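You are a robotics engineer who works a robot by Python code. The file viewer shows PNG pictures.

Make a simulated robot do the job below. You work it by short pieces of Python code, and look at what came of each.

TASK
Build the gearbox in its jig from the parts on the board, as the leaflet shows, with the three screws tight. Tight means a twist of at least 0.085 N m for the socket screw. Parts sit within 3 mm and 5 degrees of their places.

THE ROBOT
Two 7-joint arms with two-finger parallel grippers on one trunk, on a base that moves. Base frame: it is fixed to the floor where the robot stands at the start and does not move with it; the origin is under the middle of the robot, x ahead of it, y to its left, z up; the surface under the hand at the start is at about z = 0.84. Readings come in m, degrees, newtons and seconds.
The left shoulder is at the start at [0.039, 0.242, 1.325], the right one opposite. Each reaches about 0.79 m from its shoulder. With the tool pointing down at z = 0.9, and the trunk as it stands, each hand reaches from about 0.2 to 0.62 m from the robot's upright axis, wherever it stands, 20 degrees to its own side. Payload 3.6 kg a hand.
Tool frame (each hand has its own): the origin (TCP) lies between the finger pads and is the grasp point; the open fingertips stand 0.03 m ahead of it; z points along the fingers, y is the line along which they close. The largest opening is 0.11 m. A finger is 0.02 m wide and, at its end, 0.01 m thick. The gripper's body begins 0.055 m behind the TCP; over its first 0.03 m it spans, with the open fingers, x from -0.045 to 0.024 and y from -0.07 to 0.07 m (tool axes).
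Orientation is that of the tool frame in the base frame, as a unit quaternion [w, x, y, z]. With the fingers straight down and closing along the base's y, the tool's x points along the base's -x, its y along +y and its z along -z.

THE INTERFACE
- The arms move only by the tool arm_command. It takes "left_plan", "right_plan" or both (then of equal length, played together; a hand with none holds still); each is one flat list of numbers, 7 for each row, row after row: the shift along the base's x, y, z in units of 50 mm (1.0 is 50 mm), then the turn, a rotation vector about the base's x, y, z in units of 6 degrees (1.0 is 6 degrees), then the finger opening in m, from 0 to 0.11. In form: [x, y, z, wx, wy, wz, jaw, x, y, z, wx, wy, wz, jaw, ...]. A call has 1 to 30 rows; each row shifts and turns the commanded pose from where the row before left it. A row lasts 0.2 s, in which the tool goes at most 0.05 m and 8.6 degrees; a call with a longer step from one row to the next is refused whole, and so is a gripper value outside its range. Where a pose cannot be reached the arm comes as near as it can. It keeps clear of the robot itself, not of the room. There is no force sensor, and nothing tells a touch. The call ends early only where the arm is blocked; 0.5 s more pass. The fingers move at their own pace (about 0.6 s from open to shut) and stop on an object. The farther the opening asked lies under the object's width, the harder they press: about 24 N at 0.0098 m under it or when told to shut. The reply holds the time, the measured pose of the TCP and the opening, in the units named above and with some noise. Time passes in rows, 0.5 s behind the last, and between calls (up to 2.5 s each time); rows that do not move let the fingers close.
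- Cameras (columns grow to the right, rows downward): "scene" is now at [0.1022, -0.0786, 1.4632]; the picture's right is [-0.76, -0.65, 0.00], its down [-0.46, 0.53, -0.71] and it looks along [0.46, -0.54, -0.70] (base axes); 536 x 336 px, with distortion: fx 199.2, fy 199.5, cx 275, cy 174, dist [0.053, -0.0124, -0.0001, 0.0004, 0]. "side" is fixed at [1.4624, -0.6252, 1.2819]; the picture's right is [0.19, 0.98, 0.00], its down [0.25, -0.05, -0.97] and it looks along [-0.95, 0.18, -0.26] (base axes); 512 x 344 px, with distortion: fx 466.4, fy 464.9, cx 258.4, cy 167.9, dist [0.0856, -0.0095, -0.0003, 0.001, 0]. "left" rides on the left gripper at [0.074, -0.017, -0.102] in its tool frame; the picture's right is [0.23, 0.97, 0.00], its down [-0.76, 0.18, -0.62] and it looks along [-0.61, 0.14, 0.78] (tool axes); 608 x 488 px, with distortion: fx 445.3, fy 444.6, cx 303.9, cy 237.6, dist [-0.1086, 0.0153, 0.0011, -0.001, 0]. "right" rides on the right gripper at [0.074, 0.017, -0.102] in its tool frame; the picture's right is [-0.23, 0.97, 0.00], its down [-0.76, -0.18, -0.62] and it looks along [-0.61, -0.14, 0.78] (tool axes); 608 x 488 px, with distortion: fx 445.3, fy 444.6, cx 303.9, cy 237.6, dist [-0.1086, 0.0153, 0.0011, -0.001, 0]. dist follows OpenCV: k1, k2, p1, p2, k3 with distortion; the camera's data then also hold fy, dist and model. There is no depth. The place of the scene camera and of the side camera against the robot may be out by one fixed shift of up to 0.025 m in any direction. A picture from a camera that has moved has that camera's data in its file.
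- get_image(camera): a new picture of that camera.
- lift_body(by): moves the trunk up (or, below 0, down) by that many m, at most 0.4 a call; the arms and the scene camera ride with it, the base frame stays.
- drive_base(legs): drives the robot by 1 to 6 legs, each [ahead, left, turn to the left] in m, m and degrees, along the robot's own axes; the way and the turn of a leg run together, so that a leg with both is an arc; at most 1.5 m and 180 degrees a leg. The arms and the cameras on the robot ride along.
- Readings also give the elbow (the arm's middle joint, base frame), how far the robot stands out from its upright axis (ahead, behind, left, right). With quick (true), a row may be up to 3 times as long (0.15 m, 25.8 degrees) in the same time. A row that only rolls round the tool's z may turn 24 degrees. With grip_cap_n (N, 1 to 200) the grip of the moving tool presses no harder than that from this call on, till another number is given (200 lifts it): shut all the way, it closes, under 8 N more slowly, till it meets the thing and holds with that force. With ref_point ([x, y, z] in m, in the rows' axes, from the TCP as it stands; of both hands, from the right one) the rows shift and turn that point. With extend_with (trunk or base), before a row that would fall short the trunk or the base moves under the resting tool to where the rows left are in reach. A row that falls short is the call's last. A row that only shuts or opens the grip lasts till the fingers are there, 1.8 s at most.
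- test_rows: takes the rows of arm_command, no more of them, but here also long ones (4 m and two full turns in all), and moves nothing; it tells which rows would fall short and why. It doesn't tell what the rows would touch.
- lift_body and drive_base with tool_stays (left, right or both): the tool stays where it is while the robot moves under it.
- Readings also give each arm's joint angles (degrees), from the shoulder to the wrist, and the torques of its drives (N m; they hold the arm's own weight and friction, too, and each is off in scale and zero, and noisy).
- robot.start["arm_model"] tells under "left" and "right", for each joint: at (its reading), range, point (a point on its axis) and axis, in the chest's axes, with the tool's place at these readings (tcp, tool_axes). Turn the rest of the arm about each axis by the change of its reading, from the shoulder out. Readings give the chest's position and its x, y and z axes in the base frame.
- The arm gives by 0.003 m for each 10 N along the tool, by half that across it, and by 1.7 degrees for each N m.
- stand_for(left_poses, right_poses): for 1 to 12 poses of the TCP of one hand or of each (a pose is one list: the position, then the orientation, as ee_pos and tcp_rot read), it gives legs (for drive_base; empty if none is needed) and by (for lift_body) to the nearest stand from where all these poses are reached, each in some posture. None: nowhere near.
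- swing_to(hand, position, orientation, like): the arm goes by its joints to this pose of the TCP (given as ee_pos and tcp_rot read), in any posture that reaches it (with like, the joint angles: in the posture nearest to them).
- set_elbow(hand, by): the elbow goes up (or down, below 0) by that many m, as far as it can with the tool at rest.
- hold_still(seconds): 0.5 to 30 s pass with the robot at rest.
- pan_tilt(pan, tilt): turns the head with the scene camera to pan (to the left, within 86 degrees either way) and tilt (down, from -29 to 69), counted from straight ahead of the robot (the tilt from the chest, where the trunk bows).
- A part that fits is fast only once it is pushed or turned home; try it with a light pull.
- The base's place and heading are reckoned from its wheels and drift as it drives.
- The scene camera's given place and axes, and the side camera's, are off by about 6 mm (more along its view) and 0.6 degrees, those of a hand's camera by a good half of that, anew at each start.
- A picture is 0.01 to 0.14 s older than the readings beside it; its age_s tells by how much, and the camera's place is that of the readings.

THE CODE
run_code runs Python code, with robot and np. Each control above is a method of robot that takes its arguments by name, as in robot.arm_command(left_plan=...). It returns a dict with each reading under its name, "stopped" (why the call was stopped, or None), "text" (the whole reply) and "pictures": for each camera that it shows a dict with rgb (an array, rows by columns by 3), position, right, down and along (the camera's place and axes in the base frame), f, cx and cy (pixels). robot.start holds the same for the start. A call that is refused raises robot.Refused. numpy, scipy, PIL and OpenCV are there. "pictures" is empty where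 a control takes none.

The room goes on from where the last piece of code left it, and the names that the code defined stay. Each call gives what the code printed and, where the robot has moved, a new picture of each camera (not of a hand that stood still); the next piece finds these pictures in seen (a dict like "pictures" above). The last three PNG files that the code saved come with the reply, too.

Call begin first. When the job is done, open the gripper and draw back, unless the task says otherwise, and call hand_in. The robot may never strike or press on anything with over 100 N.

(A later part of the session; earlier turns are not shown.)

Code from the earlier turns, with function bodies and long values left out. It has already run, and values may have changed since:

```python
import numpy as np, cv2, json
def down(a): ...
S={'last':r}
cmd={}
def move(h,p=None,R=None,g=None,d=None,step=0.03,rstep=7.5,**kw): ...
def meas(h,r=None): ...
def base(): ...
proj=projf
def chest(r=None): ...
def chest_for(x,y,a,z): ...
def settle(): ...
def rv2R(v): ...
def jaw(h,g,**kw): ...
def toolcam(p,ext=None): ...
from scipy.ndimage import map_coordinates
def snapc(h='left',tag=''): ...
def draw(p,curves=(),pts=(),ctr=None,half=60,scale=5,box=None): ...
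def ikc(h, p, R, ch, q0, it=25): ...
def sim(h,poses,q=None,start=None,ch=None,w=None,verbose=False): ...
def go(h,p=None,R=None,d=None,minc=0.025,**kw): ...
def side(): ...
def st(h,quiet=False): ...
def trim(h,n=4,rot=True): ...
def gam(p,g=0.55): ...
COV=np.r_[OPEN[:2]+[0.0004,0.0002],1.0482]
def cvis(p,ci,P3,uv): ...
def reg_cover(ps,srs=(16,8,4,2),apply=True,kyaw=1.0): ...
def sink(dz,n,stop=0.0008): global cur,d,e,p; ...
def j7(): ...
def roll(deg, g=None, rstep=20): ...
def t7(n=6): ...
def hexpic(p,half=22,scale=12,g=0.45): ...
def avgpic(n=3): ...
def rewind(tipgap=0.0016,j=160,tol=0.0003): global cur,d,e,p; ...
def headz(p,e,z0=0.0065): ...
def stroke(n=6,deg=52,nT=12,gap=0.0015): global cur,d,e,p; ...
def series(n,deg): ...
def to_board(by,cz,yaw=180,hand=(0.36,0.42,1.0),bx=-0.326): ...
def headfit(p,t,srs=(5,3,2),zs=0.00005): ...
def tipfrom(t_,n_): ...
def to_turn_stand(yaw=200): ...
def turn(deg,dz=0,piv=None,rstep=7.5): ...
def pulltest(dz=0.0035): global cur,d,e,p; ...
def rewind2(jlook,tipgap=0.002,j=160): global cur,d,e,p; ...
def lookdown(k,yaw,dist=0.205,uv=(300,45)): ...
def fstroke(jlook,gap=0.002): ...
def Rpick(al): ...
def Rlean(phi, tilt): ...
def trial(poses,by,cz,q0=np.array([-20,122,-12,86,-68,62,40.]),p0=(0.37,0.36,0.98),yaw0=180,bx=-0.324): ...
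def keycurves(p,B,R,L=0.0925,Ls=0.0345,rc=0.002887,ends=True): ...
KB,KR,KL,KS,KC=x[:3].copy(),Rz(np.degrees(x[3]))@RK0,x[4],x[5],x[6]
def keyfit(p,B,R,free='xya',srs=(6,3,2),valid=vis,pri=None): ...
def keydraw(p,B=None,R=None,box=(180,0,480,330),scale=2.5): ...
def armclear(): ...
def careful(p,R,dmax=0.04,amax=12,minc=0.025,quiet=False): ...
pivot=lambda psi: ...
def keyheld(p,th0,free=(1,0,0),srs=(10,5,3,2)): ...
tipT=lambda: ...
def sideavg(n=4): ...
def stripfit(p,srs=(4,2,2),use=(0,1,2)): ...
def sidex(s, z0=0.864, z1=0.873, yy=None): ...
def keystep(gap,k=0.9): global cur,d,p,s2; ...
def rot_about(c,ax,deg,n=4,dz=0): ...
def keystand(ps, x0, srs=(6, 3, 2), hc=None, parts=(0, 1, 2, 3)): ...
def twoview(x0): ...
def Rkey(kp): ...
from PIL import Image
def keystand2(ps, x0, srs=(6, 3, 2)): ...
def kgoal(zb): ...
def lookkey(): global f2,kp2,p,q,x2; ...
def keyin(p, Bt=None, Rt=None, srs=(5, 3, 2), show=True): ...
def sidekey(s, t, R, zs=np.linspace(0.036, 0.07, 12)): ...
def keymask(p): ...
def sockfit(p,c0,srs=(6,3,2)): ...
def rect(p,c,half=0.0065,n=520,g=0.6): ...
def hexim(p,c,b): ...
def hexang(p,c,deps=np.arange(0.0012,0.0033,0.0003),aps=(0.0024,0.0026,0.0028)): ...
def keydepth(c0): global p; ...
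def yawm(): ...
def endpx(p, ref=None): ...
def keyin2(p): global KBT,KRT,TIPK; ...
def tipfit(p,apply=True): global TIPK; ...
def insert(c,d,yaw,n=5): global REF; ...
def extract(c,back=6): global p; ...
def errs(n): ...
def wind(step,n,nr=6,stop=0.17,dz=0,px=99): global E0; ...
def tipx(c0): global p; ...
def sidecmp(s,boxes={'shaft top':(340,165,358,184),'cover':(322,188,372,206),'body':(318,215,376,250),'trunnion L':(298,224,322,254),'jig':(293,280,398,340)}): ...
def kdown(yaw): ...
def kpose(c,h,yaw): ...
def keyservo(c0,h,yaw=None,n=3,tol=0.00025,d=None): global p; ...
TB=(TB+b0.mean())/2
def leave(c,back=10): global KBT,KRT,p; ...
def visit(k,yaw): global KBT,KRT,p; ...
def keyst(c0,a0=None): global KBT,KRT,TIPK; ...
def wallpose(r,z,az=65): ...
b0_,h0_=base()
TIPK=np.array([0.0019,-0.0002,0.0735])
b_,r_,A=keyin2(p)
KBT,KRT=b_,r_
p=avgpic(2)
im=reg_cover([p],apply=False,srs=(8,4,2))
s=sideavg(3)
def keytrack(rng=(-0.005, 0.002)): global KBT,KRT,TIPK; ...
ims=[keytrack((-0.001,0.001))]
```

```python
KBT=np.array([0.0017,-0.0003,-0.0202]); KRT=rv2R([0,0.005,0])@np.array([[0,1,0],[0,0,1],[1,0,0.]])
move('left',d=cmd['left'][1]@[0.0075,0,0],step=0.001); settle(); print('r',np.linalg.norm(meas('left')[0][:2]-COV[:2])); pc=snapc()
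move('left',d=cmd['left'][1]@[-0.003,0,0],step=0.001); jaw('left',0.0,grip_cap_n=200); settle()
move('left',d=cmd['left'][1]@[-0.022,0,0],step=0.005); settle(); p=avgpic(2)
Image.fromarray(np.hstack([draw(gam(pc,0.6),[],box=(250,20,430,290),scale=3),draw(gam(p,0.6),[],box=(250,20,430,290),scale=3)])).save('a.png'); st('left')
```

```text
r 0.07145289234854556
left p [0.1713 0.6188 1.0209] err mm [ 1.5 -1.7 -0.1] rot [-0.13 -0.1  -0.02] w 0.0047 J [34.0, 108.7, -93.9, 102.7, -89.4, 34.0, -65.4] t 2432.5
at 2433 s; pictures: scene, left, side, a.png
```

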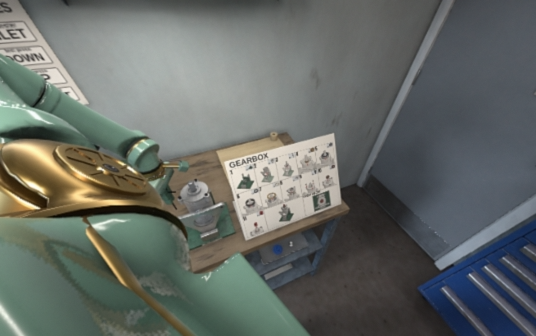

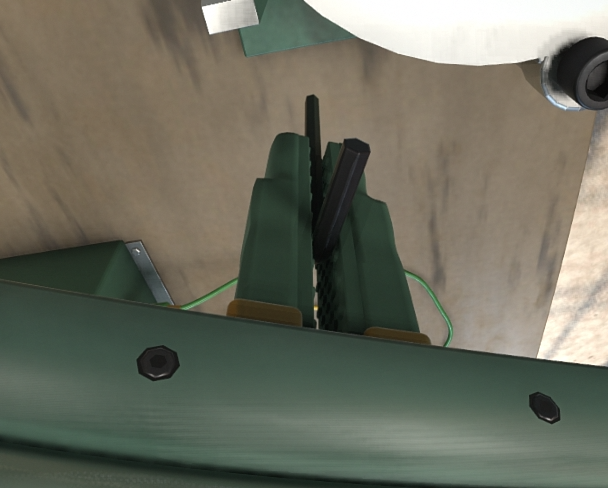

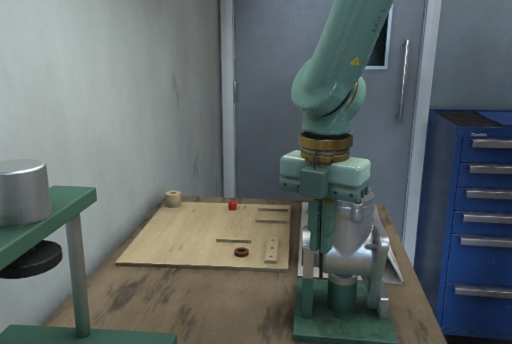

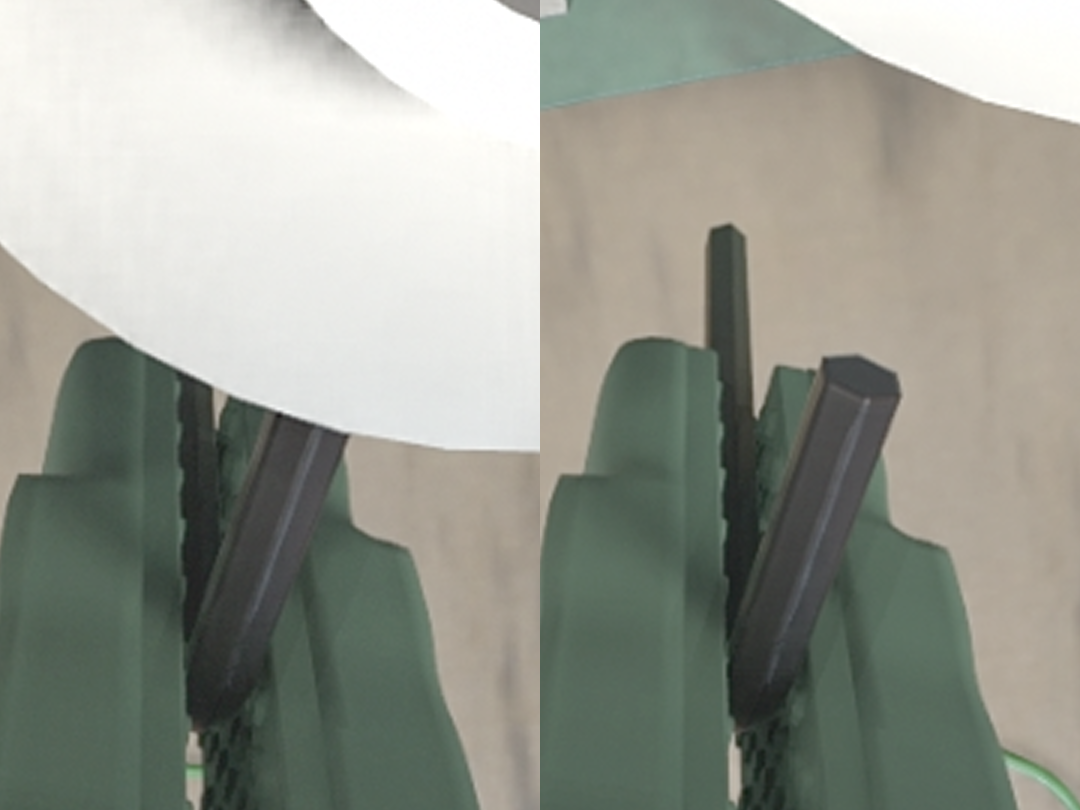

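```python
im=keytrack((-0.005,0.001)); Image.fromarray(im).save('a.png'); print(np.linalg.norm(cmd['left'][0][:2]-COV[:2]))
s=sideavg(3); sidecmp(s,{'flange':(378,226,394,290),'cover':(362,196,374,215)})
```

```text
bend [  0.6  -0.3 -20.3] tip [ 4.7 -0.2 72.2] tilt 2.5 r 93.6 w 0.0047
0.09450000000000008
px shift {'flange': [0.03, 0.07], 'cover': [-0.1, 0.22]}
at 2433 s; pictures: a.png
```

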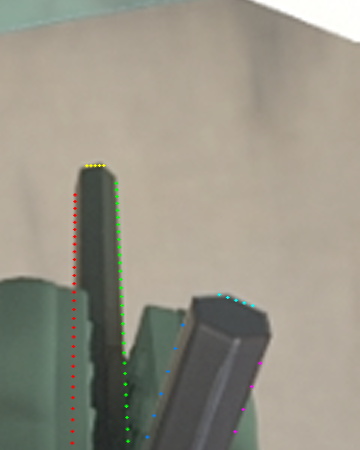

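```python
move('left',d=cmd['left'][1]@[0.018,0,0],step=0.004); jaw('left',0.0,grip_cap_n=3); settle()
move('left',d=cmd['left'][1]@[0.0145,0,0],step=0.001); settle(); print('r',np.linalg.norm(meas('left')[0][:2]-COV[:2])); pc=snapc(); s=sideavg(2); sidecmp(s,{'flange':(378,226,394,290)})
move('left',d=cmd['left'][1]@[-0.003,0,0],step=0.001); jaw('left',0.0,grip_cap_n=200); settle()
move('left',d=cmd['left'][1]@[-0.036,0,0],step=0.005); settle(); p=avgpic(2)
Image.fromarray(np.hstack([draw(gam(pc,0.6),[],box=(250,20,430,290),scale=3),draw(gam(p,0.6),[],box=(250,20,430,290),scale=3)])).save('a.png'); st('left')
```

```text
r 0.061385970832117026
px shift {'flange': [0.61, 0.07]}
left p [0.1724 0.6239 1.0206] err mm [-0.1 -2.6 -0.4] rot [-0.13 -0.1   0.13] w 0.0048 J [33.4, 108.9, -94.1, 102.4, -87.7, 33.1, -66.8] t 2443.6
at 2444 s; pictures: scene, left, side, a.png
```

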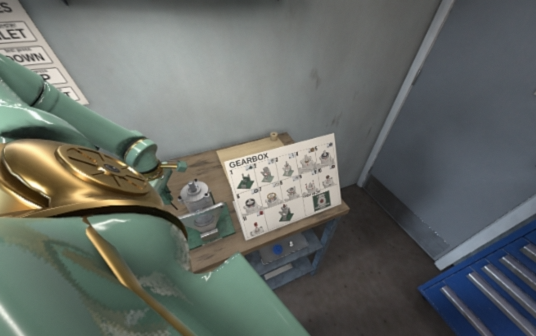

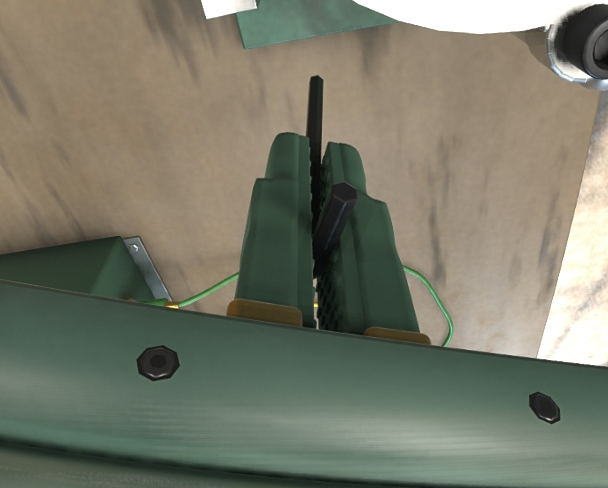

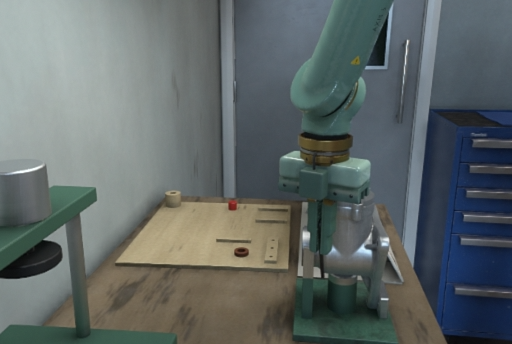

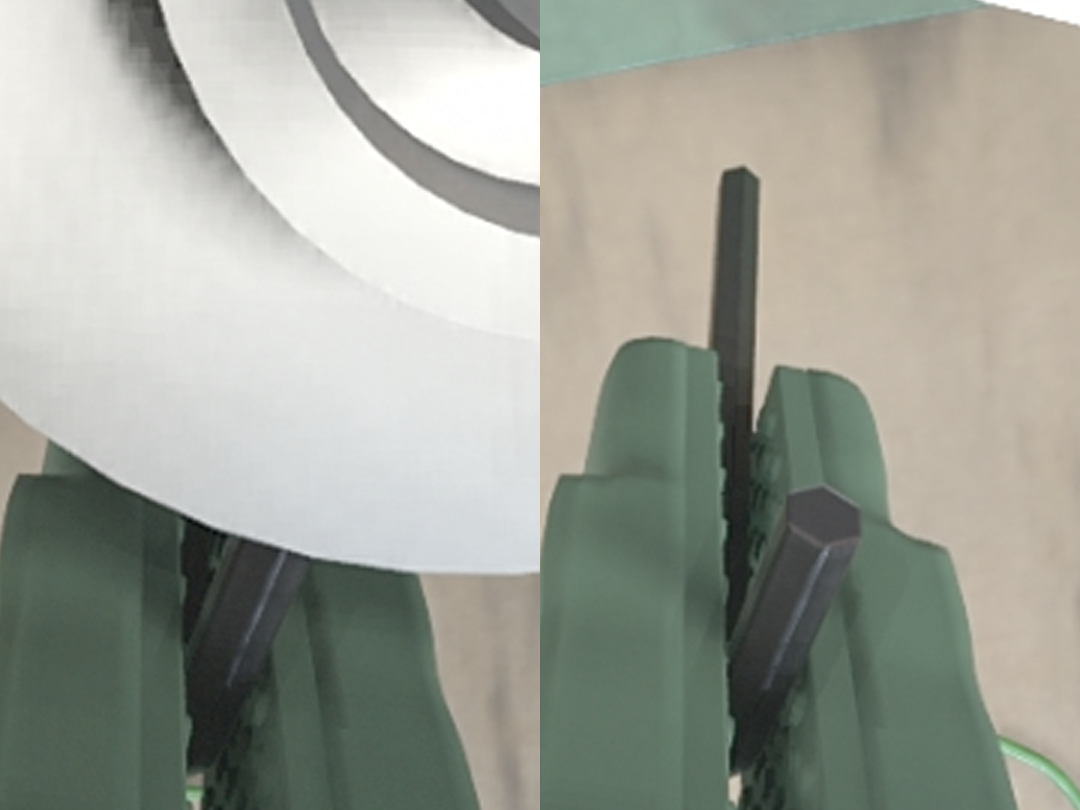

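```python
KRT=rv2R([0,np.radians(9),0])@np.array([[0,1,0],[0,0,1],[1,0,0.]])
im=keytrack((-0.011,-0.004)); im2=keytrack((-0.001,0.001)); Image.fromarray(np.hstack([im,draw(gam(toolcam(p),0.6),[a for a,_ in keycurves(toolcam(p),KBT,KRT,KL,KS,KC)],box=(280,60,400,285),scale=2)])).save('a.png')
s=sideavg(3); sidecmp(s,{'flange':(378,226,394,290),'cover':(362,196,374,215)})
```

```text
bend [ -7.1  -0.3 -18.3] tip [12.6 -0.4 72.2] tilt 12.2 r 98.6 w 0.0048
bend [ -7.1  -0.3 -18.2] tip [12.6 -0.3 72.3] tilt 12.3 r 98.6 w 0.0048
px shift {'flange': [0.01, 0.01], 'cover': [0.02, 0.13]}
at 2444 s; pictures: a.png
```

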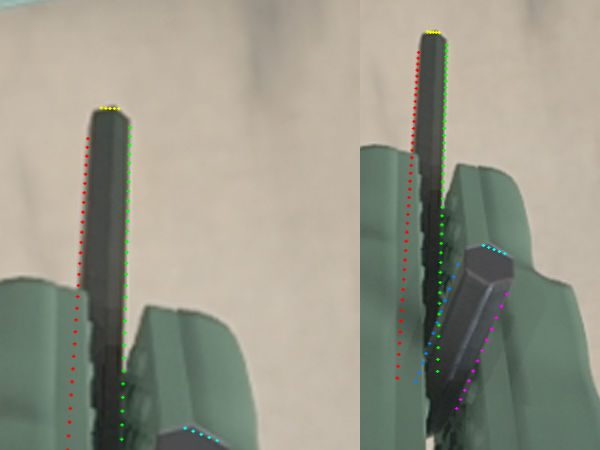

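```python
go('left',*wallpose(0.09,1.112),minc=0.01,step=0.015); go('left',*wallpose(0.060,1.112),minc=0.005,step=0.006); jaw('left',0.0,grip_cap_n=3); settle()
move('left',*wallpose(0.040,1.112),step=0.0012); settle(); print('r',np.linalg.norm(meas('left')[0][:2]-COV[:2]),armclear()); sidecmp(sideavg(2),{'flange':(378,226,394,290)})
move('left',d=cmd['left'][1]@[-0.003,0,0],step=0.001); jaw('left',0.0,grip_cap_n=200); settle()
move('left',*wallpose(0.075,1.112),step=0.006); settle()
KRT=rv2R([0,np.radians(-1),0])@np.array([[0,1,0],[0,0,1],[1,0,0.]]); KBT=np.array([-0.0055,-0.0003,-0.0195])
im=keytrack((-0.002,0.002)); Image.fromarray(im).save('a.png')
```

```text
r 0.03962639356185499 0.028524839791256723
px shift {'flange': [0.01, 0.01]}
bend [ -5.1  -0.3 -18.4] tip [-4.  -0.2 74.2] tilt 0.7 r 74.3 w 0.0046
at 2456 s; pictures: scene, left, side, a.png
```

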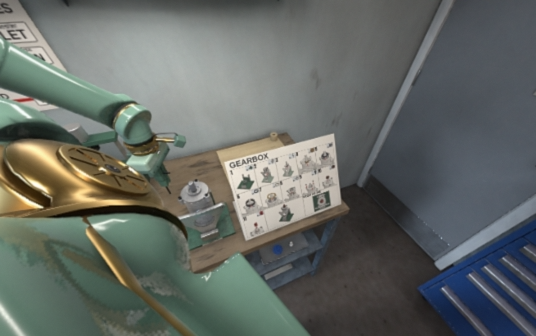

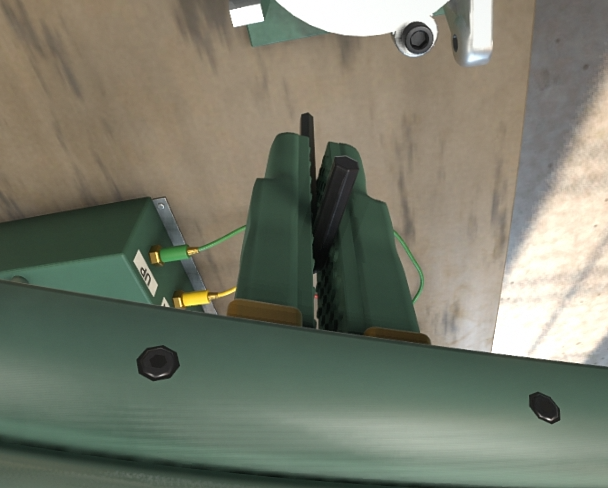

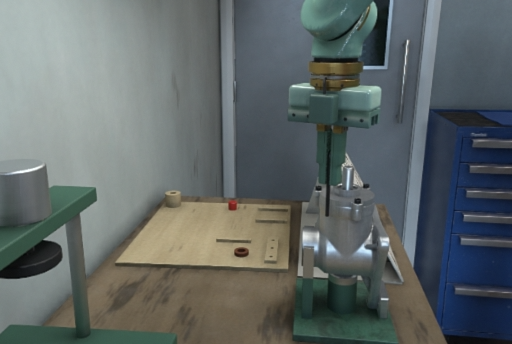

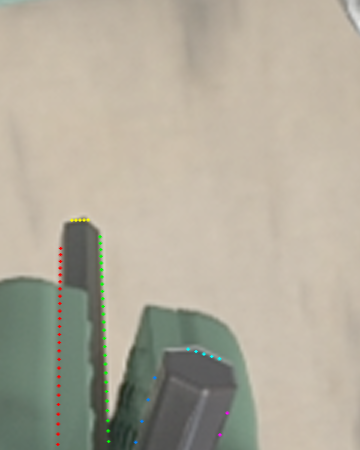

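```python
def endpx(p,ref=None):
    g=lambda p:np.sqrt(p['rgb'].astype(np.float32).mean(2)); u,v=np.round(proj(toolcam(ref),KBT+KRT[:,1]*KS)[0]).astype(int)
    m=g(ref)[v-11:v+35,u-19:u+17]; im=g(p)[v-31:v+55,u-59:u+47]; r=cv2.matchTemplate(im,m,cv2.TM_CCOEFF_NORMED); j,i=np.unravel_index(r.argmax(),r.shape)
    sp=lambda a,b,c:0.5*(a-c)/(a-2*b+c-1e-9)
    try: return np.round([i-40+sp(*r[j,i-1:i+2]),j-20+sp(*r[j-1:j+2,i]),r.max()],2)
    except Exception: return np.array([i-40,j-20,r.max()])
go('left',d=[0,0,0.07],step=0.015); TIPK=np.array([-0.004,-0.0002,0.0745])
c,d,b,ims=visit(1,220); Image.fromarray(np.hstack(ims)).save('a.png')
```

```text
[ 23 134 -69 125 -79  45  88] elbow [0.   0.73 1.59] clear 0.062
None [0.0007 0.7705 1.5499] []
left p [0.1226 0.5785 1.1794] err mm [ 0.1 -2.1  0.7] rot [-0.07  0.15 -0.35] w 0.0046 J [38.7, 130.7, -74.4, 125.4, -91.9, 58.7, 88.8] t 2465.3
fit med 0.15 inl 34/34
tip [-4.17 -0.23 74.5 ]
fit med 0.13 inl 56/58
bend [ -4.97  -0.31 -18.64] tip [-3.94 -0.29 73.97] rot [-0.02  0.64 -0.77]
   [ 38 128 -78 125 -95  55  92] elbow [0.02 0.77 1.54] clear 0.043
fit med 0.12 inl 75/75
head [ 118.77  578.81 1054.2 ] r 4.81 head - tip [  0.63   2.4  -26.52]
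hexagon corner at [36.6846 31.5     0.0024  0.0027]
at 2467 s; pictures: scene, left, side, a.png
```

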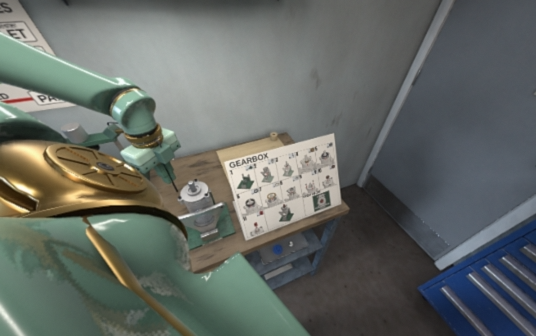

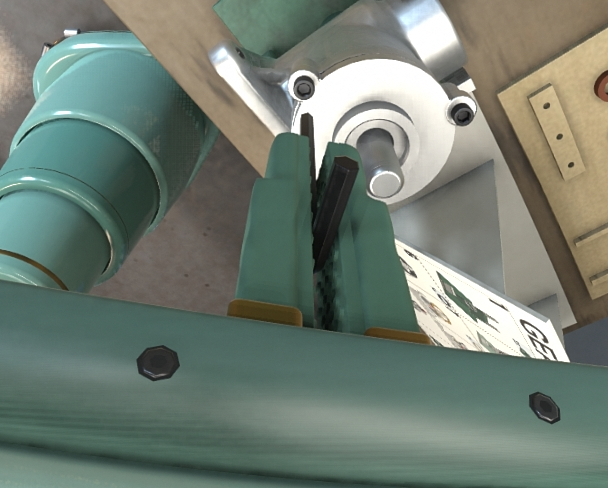

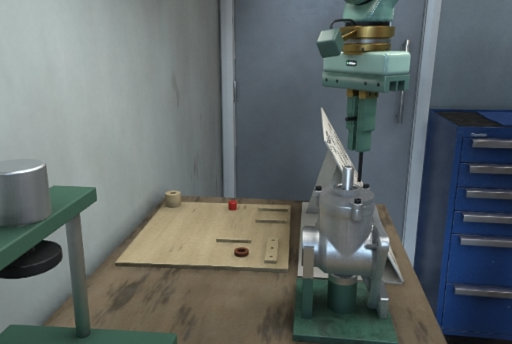

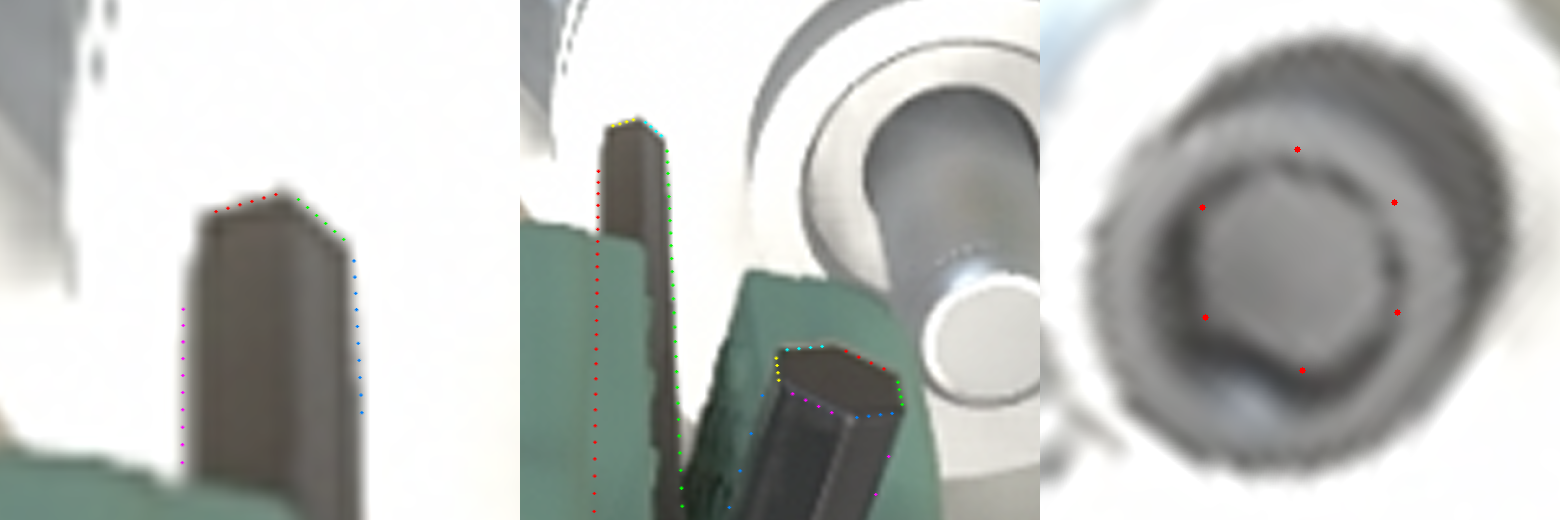

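```python
c=insert(c,d,214); E0=errs(4)[1]; REF=avgpic(2); b0=t7(16); print('yaw',yawm(),'j7',j7(),'baseline',b0.mean(),TB)
wind(4,12,nr=10,stop=0.215,px=13); print('yaw',yawm()); sidecmp(sideavg(2),{'flange':(378,226,394,290),'body':(318,215,376,250)})
```

```text
fit med 0.08 inl 61/61
head [ 119.01  579.17 1054.2 ] r 4.80 head - tip [ 0.48  0.55 -3.69]
fit med 0.09 inl 61/61
head [ 119.56  579.67 1054.2 ] r 4.75 head - tip [ 0.23  0.15 -3.2 ]
fit med 0.06 inl 60/60
head [ 119.02  579.16 1054.2 ] r 4.77 head - tip [-0.22 -0.06 -5.03]
fit med 0.03 inl 59/59
head [ 119.95  579.16 1054.2 ] r 4.78 head - tip [-0.46  0.33 -4.08]
fit med 0.06 inl 60/60
head [ 119.24  579.1  1054.2 ] r 4.75 head - tip [ 0.02 -0.71 -3.3 ]
   depth by pose -2.0, by picture (if coaxial) -1.0, side offset 0.29 | err [ 0.5 -1.7  1. ] w 0.0046
   depth by pose -2.0, by picture (if coaxial) -1.0, side offset -0.16 | err [-0.7 -2.4  2.4] w 0.0046
   depth by pose 0.0, by picture (if coaxial) 0.8, side offset 0.22 | err [ 0.3 -2.5  1.4] w 0.0046
   depth by pose 1.7, by picture (if coaxial) 2.2, side offset 0.01 | err [-0.  -2.6  1.6] w 0.0046
   depth by pose 3.4, by picture (if coaxial) 3.6, side offset 0.03 | err [-0.3 -2.3  1. ] w 0.0046
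[-0.03 -0.01  0.99]
yaw 214.08357801255056 j7 89.5 baseline 0.060000000000000005 0.06475000000000002
j7 86.3 twist 0.011 w 0.0046 end -0.3 -> -0.3 err [0.6 0.  0.4] clear 0.029
j7 83.0 twist 0.101 w 0.0048 end -1.2 -> -1.3 err [ 0.3 -0.2  0.2] clear 0.029
j7 79.6 twist 0.235 w 0.0049 end -0.9 -> -1.2 err [ 0.2 -0.4  0.2] clear 0.029
yaw 202.4606836780852
px shift {'flange': [-0.07, 0.09], 'body': [0.01, 0.14]}
at 2505 s; pictures: scene, left, side, a.png
```

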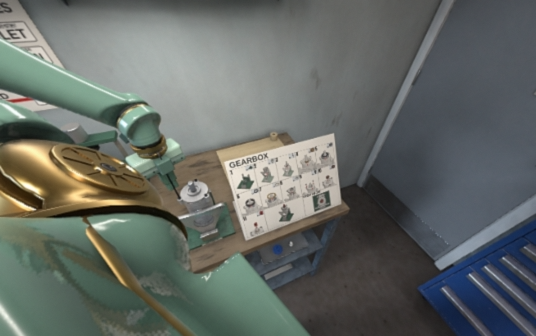

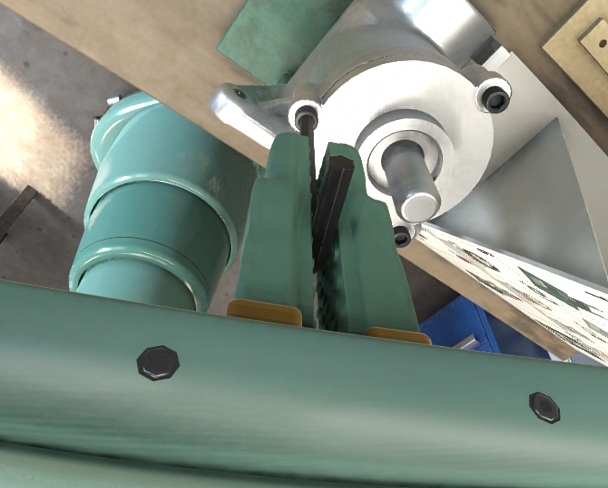

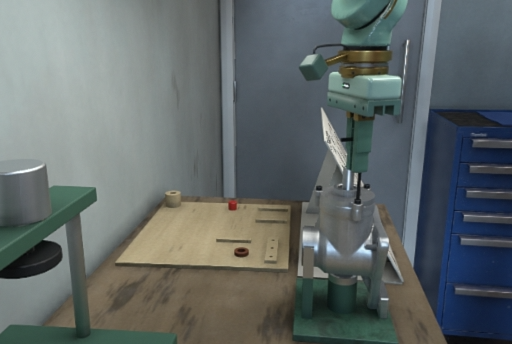

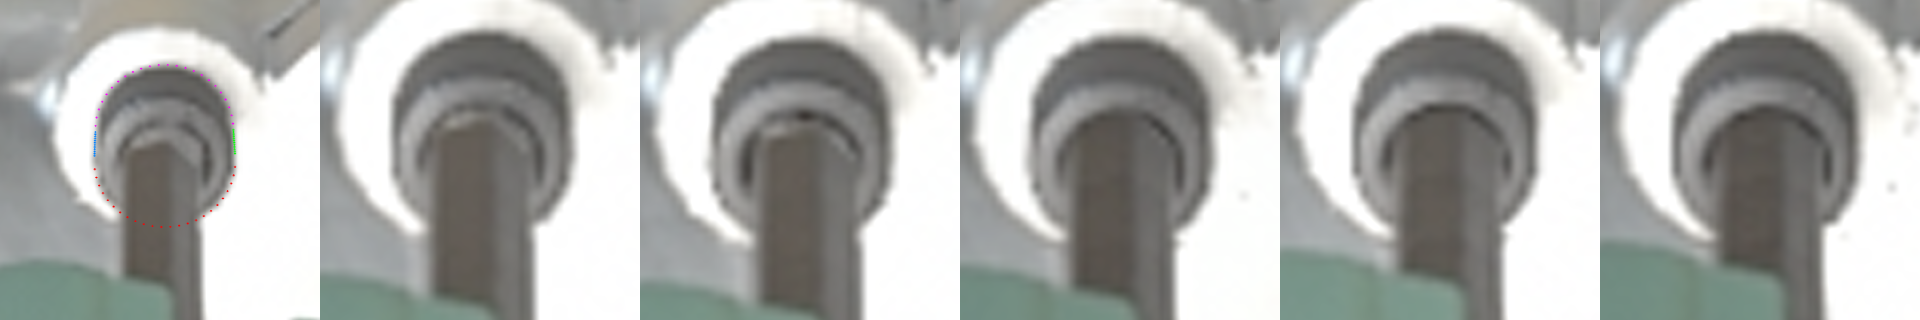

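```python
def holdlog(n):
    for i in range(n):
        T,er=errs(14); print('t %.0f twist %.3f sd %.3f w %.4f'%(S['last']['time'],TB-T.mean(),T.std(),S['last']['left_grip_width']),np.round((er-E0)*1000,1))
pa=avgpic(2); holdlog(4); pb=avgpic(2)
Image.fromarray(np.hstack([draw(gam(q_,0.6),[],box=(280,90,385,210),scale=5) for q_ in(REF,pa,pb)])).save('a.png')
```

```text
t 2512 twist 0.126 sd 0.068 w 0.0045 [-0.  -0.2  0.5]
t 2520 twist 0.054 sd 0.044 w 0.0045 [-0.1 -0.2  1.2]
t 2527 twist 0.008 sd 0.035 w 0.0045 [-0.1 -0.3  1.2]
t 2534 twist 0.015 sd 0.034 w 0.0045 [-0.1 -0.3  1.2]
at 2534 s; pictures: scene, side, a.png
```

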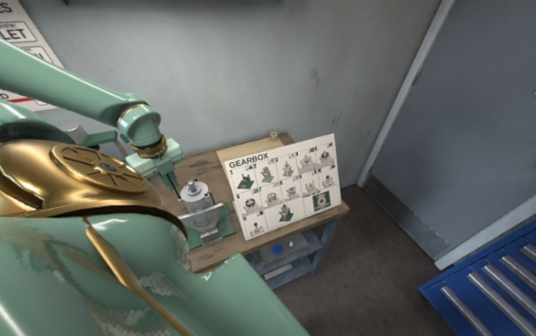

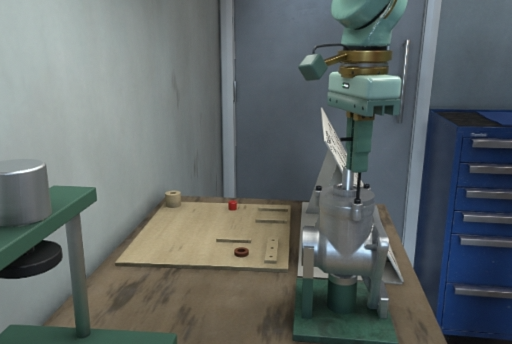

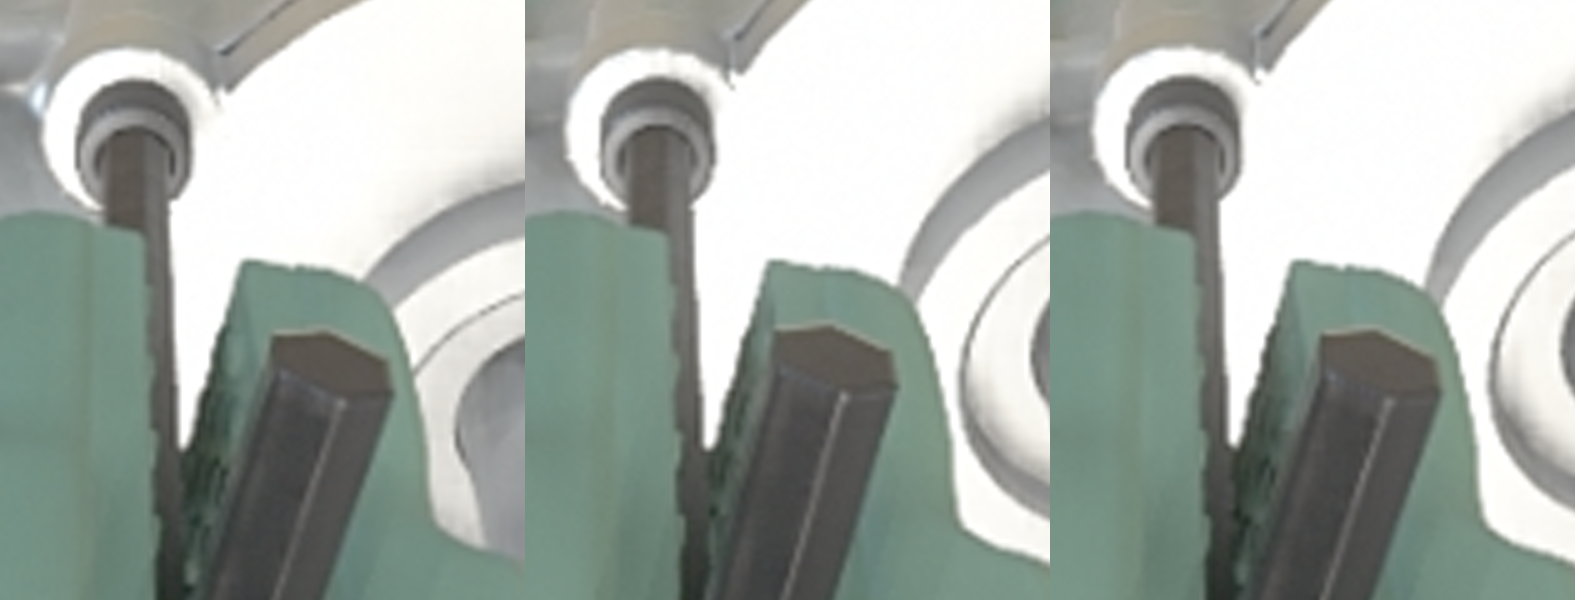

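```python
def endpx(p,ref=None):
    g=lambda p:np.sqrt(p['rgb'].astype(np.float32).mean(2)); u,v=np.round(proj(toolcam(ref),KBT+KRT[:,1]*KS)[0]).astype(int)
    m=g(ref)[v-9:v+10,u-15:u+14]; im=g(p)[v-24:v+25,u-45:u+24]; r=cv2.matchTemplate(im,m,cv2.TM_CCOEFF_NORMED); j,i=np.unravel_index(r.argmax(),r.shape)
    sp=lambda a,b,c:0.5*(a-c)/(a-2*b+c-1e-9)
    try: return np.round([i-30+sp(*r[j,i-1:i+2]),j-15+sp(*r[j-1:j+2,i]),r.max()],2)
    except Exception: return np.array([i-30,j-15,r.max()])
print(endpx(pa,REF),endpx(pb,REF))
wind(3,5,nr=8,stop=0.26,px=12); print('yaw',yawm()); pc=avgpic(1); sidecmp(sideavg(2),{'flange':(378,226,394,290),'body':(318,215,376,250)})
Image.fromarray(np.hstack([draw(gam(q_,0.6),[],box=(280,90,385,210),scale=5) for q_ in(REF,pc)])).save('a.png')
```

```text
[-4.09 -1.12  0.96] [-0.22 -0.13  0.98]
j7 76.0 twist 0.067 w 0.0045 end -1.7 -> -0.8 err [-0.1  0.1  1.1] clear 0.027
j7 72.9 twist 0.137 w 0.0044 end -3.6 -> -2.5 err [0.4 0.  1.4] clear 0.027
j7 69.6 twist 0.129 w 0.0048 end -5.7 -> -2.2 err [1.2 1.  1.9] clear 0.027
j7 66.9 twist 0.151 w 0.0050 end -5.2 -> -2.6 err [-0.4  0.6  0.8] clear 0.026
j7 63.8 twist 0.226 w 0.0049 end -5.4 -> -3.6 err [-0.2  1.1  0.7] clear 0.027
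yaw 187.37760055257743
px shift {'flange': [-0.01, 0.14], 'body': [-0.0, 0.24]}
at 2558 s; pictures: scene, left, side, a.png
```

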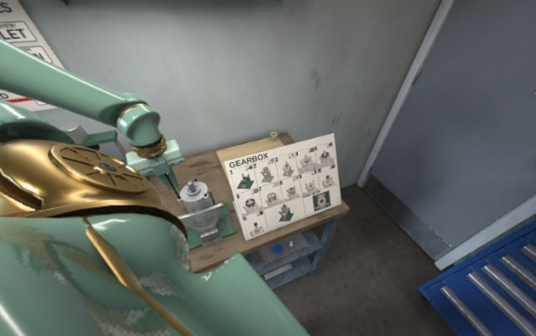

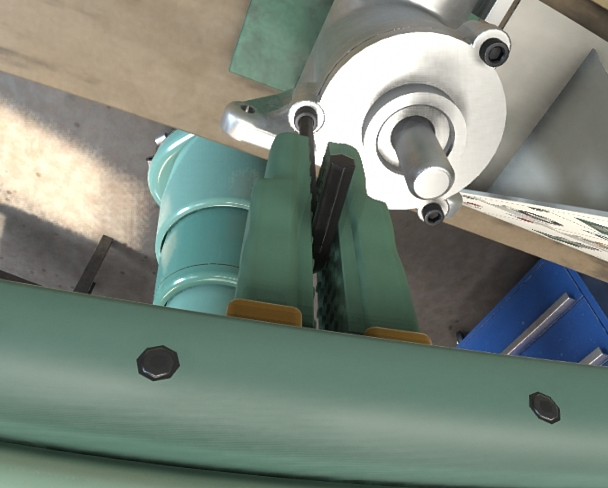

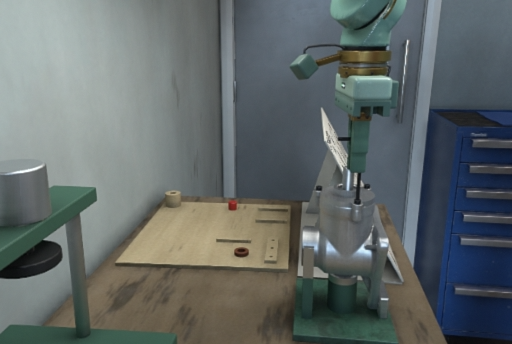

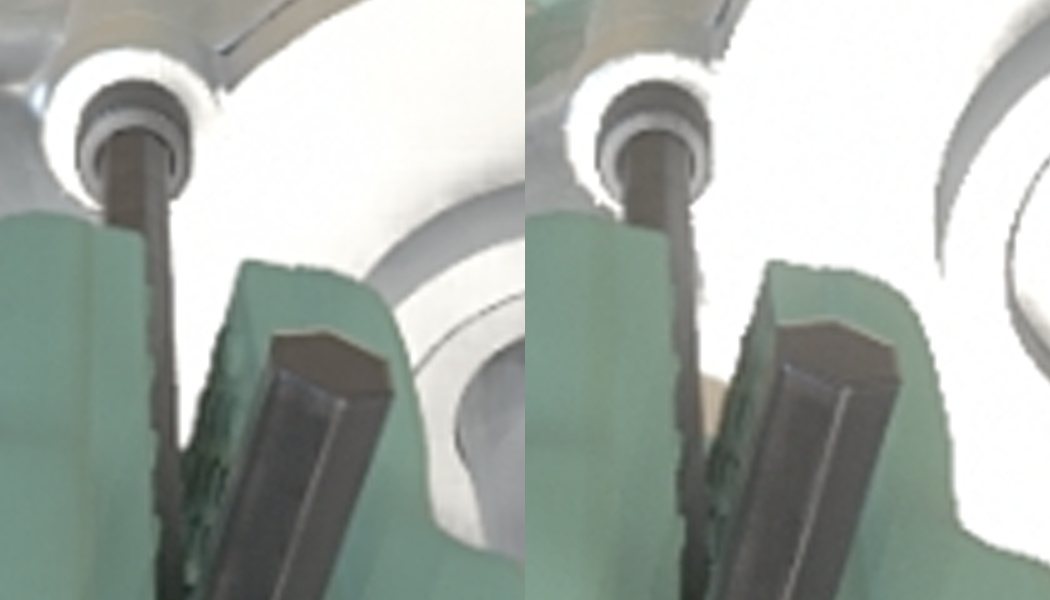

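```python
im=leave(c,7); c,d,b,ims=visit(2,215); Image.fromarray(np.hstack([im]+ims)[:,:2000]).save('a.png')
```

```text
eased 0.002 [-0.35 -1.24  0.95]
   depth by pose -3.6, by picture (if coaxial) -1.3, side offset 0.62 | err [ 1.5 -1.3  1.6] w 0.0047
fit med 0.09 inl 66/69
head [ 118.84  580.35 1054.2 ] r 4.78 head - tip [ -0.81  -0.53 -24.01]
hexagon corner at [34.4093 18.      0.0024  0.0027]
left at yaw 194.3 (14.3)
px shift {'shaft top': [0.09, 0.31], 'cover': [-0.17, 0.52], 'body': [-0.02, 0.05], 'trunnion L': [-0.0, -0.09], 'jig': [0.01, 0.16]}
   [ 33 121 -60 127 -99  66  98] elbow [0.04 0.74 1.53] clear 0.063
None [0.035  0.7252 1.5436] []
left p [0.1016 0.5037 1.1788] err mm [ 0.4 -2.7  0.1] rot [ 0.23  0.28 -0.25] w 0.0047 J [26.9, 123.1, -57.1, 127.3, -95.2, 60.9, 99.1] t 2570.6
fit med 0.06 inl 34/34
tip [-4.48 -0.31 74.5 ]
fit med 0.09 inl 50/58
bend [ -4.9   -0.32 -18.3 ] tip [-4.41 -0.33 74.32] rot [ 0.01  0.3  -0.7 ]
   [ 25 120 -59 127 -99  58 103] elbow [0.05 0.72 1.53] clear 0.043
fit med 0.12 inl 75/75
head [  97.11  507.12 1054.2 ] r 4.82 head - tip [ -0.13   2.24 -24.99]
hexagon corner at [26.1339 27.      0.0024  0.0033]
at 2572 s; pictures: scene, left, side, a.png
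```

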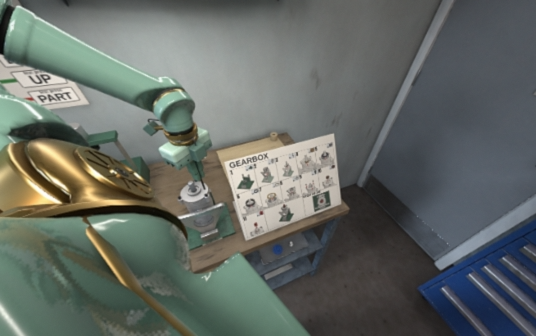

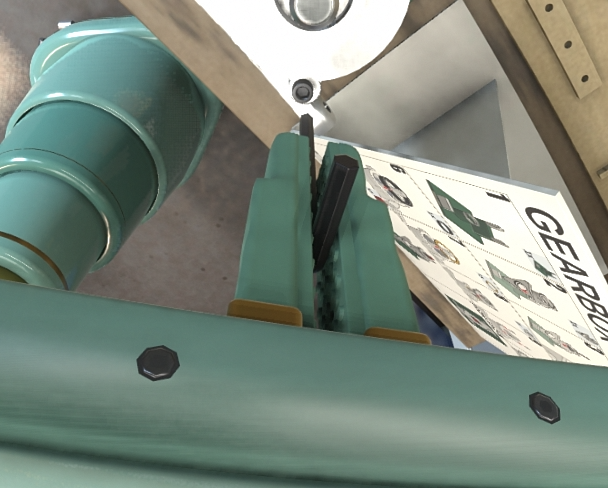

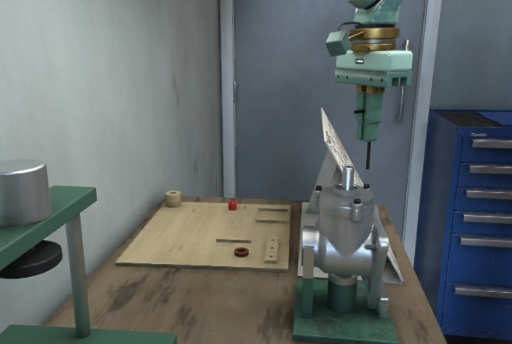

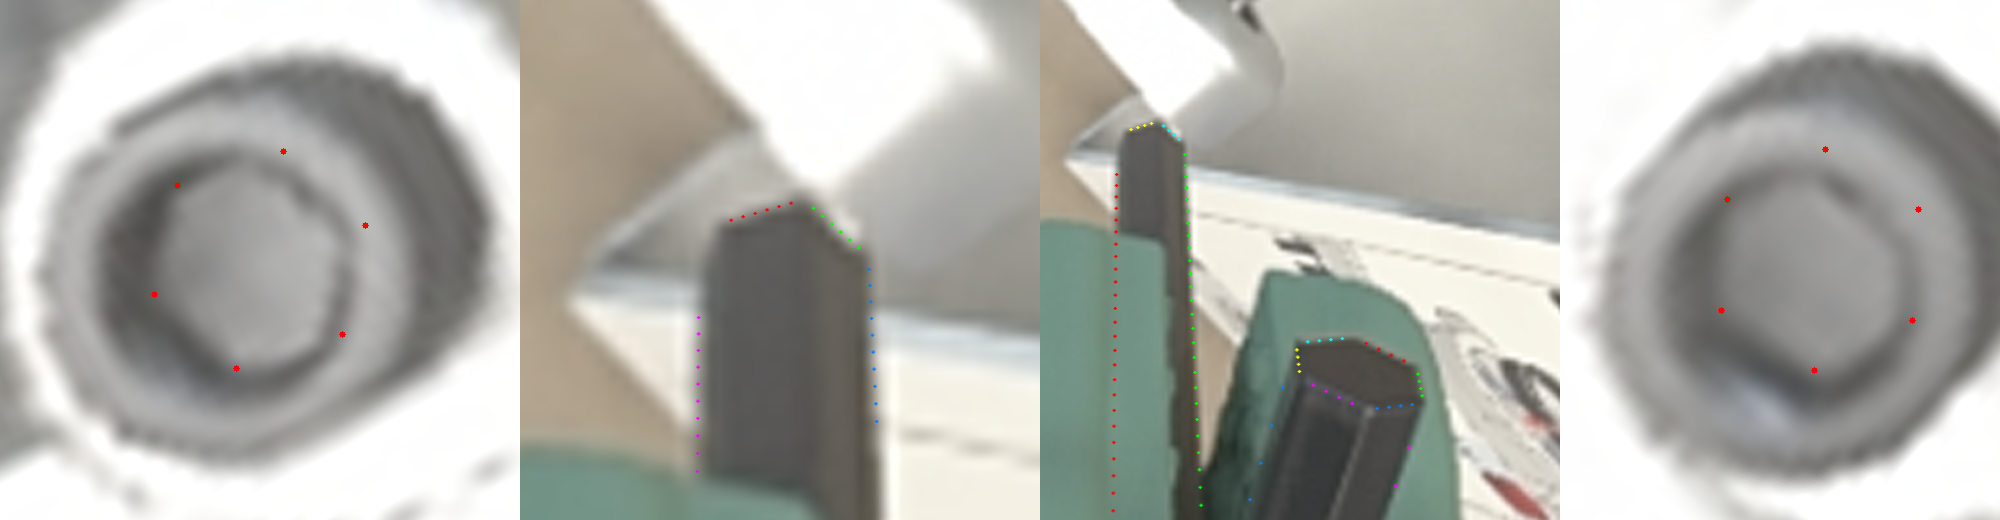

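```python
c=insert(c,d,210); E0=errs(4)[1]; REF=avgpic(2); print('yaw',yawm(),'j7',j7())
wind(4,8,nr=8,stop=0.27,px=12); print('yaw',yawm()); sidecmp(sideavg(2),{'flange':(378,226,394,290),'body':(318,215,376,250)})
```

```text
fit med 0.12 inl 60/60
head [  95.61  506.56 1054.2 ] r 4.84 head - tip [-1.1   1.54 -5.11]
fit med 0.13 inl 61/61
head [  95.96  505.99 1054.2 ] r 4.84 head - tip [-0.13  0.2  -3.23]
   depth by pose -1.5, by picture (if coaxial) -1.9, side offset -0.43 | err [ 1.3 -4.   0.3] w 0.0047
   depth by pose -1.0, by picture (if coaxial) -2.3, side offset -0.10 | err [-0.9 -2.8  1.2] w 0.0047
   depth by pose 0.4, by picture (if coaxial) -0.3, side offset -0.19 | err [ 0.4 -2.3  0.5] w 0.0047
   depth by pose 1.1, by picture (if coaxial) 0.0, side offset 0.13 | err [ 0.  -1.9  1.5] w 0.0047
   depth by pose 2.5, by picture (if coaxial) 2.6, side offset 0.16 | err [ 0.5 -2.2  1.4] w 0.0047
[ 0.09 -0.01  1.  ]
yaw 209.88721910735273 j7 102.9
j7 98.7 twist -0.005 w 0.0047 end 0.0 -> 0.0 err [ 0.3  0.7 -0.2] clear 0.027
j7 95.1 twist 0.034 w 0.0047 end -0.3 -> -0.5 err [-1.6 -0.2  0. ] clear 0.026
j7 91.3 twist 0.144 w 0.0047 end -4.9 -> -1.9 err [ 0.1 -0.4 -0. ] clear 0.026
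j7 87.4 twist 0.157 w 0.0044 end -6.9 -> -3.4 err [-0.  -0.2  0.1] clear 0.026
j7 83.6 twist 0.183 w 0.0047 end -8.1 -> -3.5 err [-0.5 -0.   0.1] clear 0.026
j7 79.2 twist 0.219 w 0.0048 end -8.8 -> -3.3 err [-0.8 -0.9 -1.9] clear 0.026
j7 75.6 twist 0.264 w 0.0047 end -8.0 -> -4.6 err [-1.1 -0.  -0. ] clear 0.026
j7 71.7 twist 0.289 w 0.0044 end -10.0 -> -5.7 err [-1.   0.2 -0.1] clear 0.025
yaw 178.352642427408
px shift {'flange': [-0.1, 0.1], 'body': [-0.06, 0.07]}
at 2621 s; pictures: scene, left, side, a.png
```

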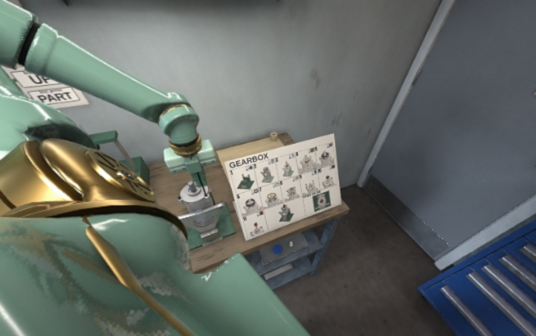

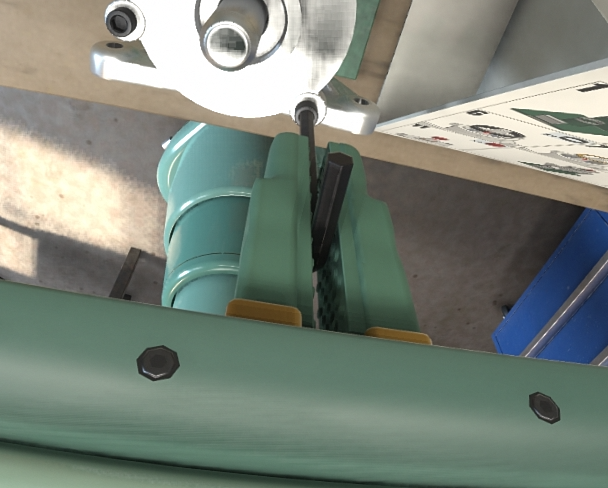

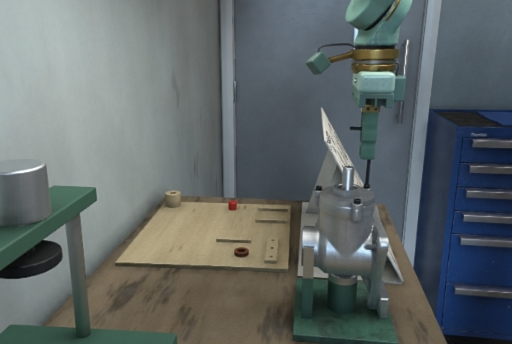

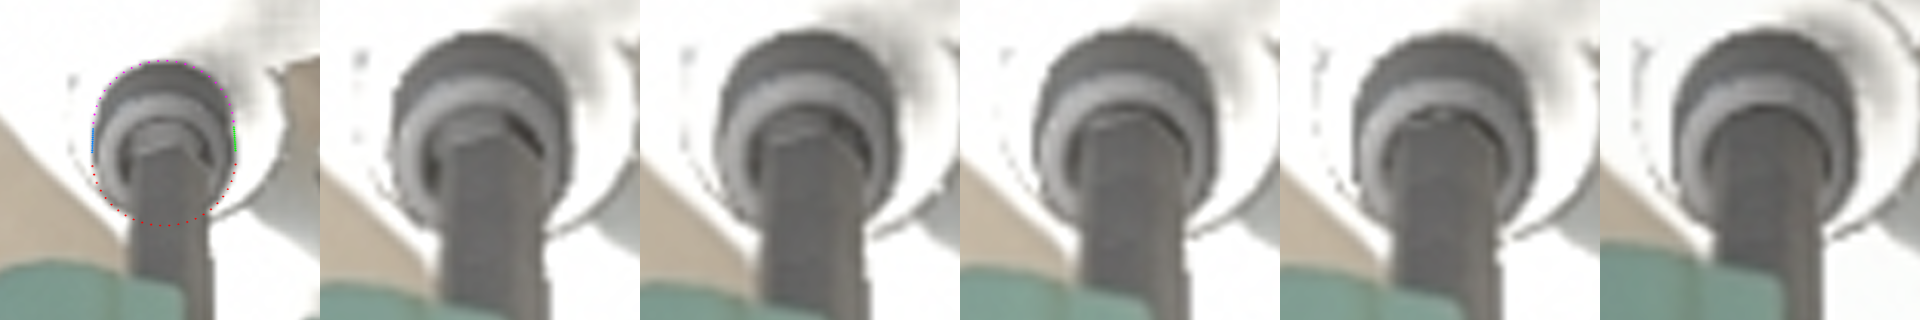

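```python
im=leave(c,8); c,d,b,ims=visit(0,235); Image.fromarray(np.hstack([im]+ims)[:,:2000]).save('b.png')
yw=235+((b[1]-235+30)%60-30)+0.7; print('insert at',yw)
assert abs((b[1]-58+30)%60-30)<9
c=insert(c,d,yw); E0=errs(4)[1]; REF=avgpic(2); print('yaw',yawm(),'j7',j7())
```

```text
eased -0.050 [ 0.17 -1.84  0.94]
   depth by pose -5.1, by picture (if coaxial) -12.5, side offset -0.11 | err [-1.1 -2.7  2.3] w 0.0047
fit med 0.14 inl 70/71
head [  96.73  506.51 1054.2 ] r 4.77 head - tip [  2.58   2.01 -24.28]
hexagon corner at [36.2232  9.      0.0024  0.0024]
left at yaw 186.0 (6.0)
px shift {'shaft top': [0.12, 0.43], 'cover': [-0.03, 0.49], 'body': [-0.09, 0.06], 'trunnion L': [0.0, -0.19], 'jig': [0.01, 0.23]}
   [ 24 122 -58 112 -86  62 102] elbow [0.04 0.72 1.54] clear 0.062
None [0.0452 0.7151 1.5393] []
left p [0.1747 0.523  1.1797] err mm [-0.7 -2.9  1. ] rot [ 0.49  0.13 -0.07] w 0.0047 J [22.0, 122.3, -57.5, 111.8, -84.6, 59.9, 101.6] t 2634.9
fit med 0.20 inl 23/24
tip [-2.62 -0.08 74.5 ]
fit med 0.10 inl 62/63
bend [ -4.23  -0.31 -18.27] tip [-1.96 -0.23 74.32] rot [-0.06  1.4  -0.87]
   [ 20 119 -58 111 -87  57 105] elbow [0.06 0.71 1.53] clear 0.041
fit med 0.10 inl 75/75
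head [ 170.82  522.11 1054.2 ] r 4.86 head - tip [  0.36   3.08 -26.94]
hexagon corner at [34.8803  1.5     0.0024  0.003 ]
insert at 242.2
fit med 0.08 inl 61/61
head [ 171.55  522.9  1054.2 ] r 4.86 head - tip [-0.72 -2.27 -4.27]
fit med 0.08 inl 62/62
head [ 171.58  522.64 1054.2 ] r 4.81 head - tip [ 0.26  0.88 -2.54]
fit med 0.07 inl 61/61
head [ 170.65  522.33 1054.2 ] r 4.83 head - tip [ 0.14 -0.85 -4.09]
fit med 0.07 inl 61/61
head [ 172.42  522.83 1054.2 ] r 4.82 head - tip [ 0.38  0.73 -3.65]
fit med 0.05 inl 61/61
head [ 171.55  523.43 1054.2 ] r 4.78 head - tip [-0.18  0.34 -3.45]
   depth by pose -3.1, by picture (if coaxial) -2.8, side offset -0.39 | err [-1.1 -1.6  0.9] w 0.0047
   depth by pose -1.1, by picture (if coaxial) -1.6, side offset -0.57 | err [-1.4 -2.  -0.1] w 0.0047
   depth by pose -0.4, by picture (if coaxial) -0.6, side offset 0.21 | err [-1.4 -2.3  1.2] w 0.0047
   depth by pose 0.9, by picture (if coaxial) 0.1, side offset -0.07 | err [-1.3 -1.4  0.9] w 0.0047
   depth by pose 2.3, by picture (if coaxial) 1.9, side offset -0.20 | err [-1.  -1.6  2.1] w 0.0047
[0.06 0.06 0.99]
yaw 241.82596972048722 j7 114.0
at 2649 s; pictures: scene, left, side, b.png, a.png
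```

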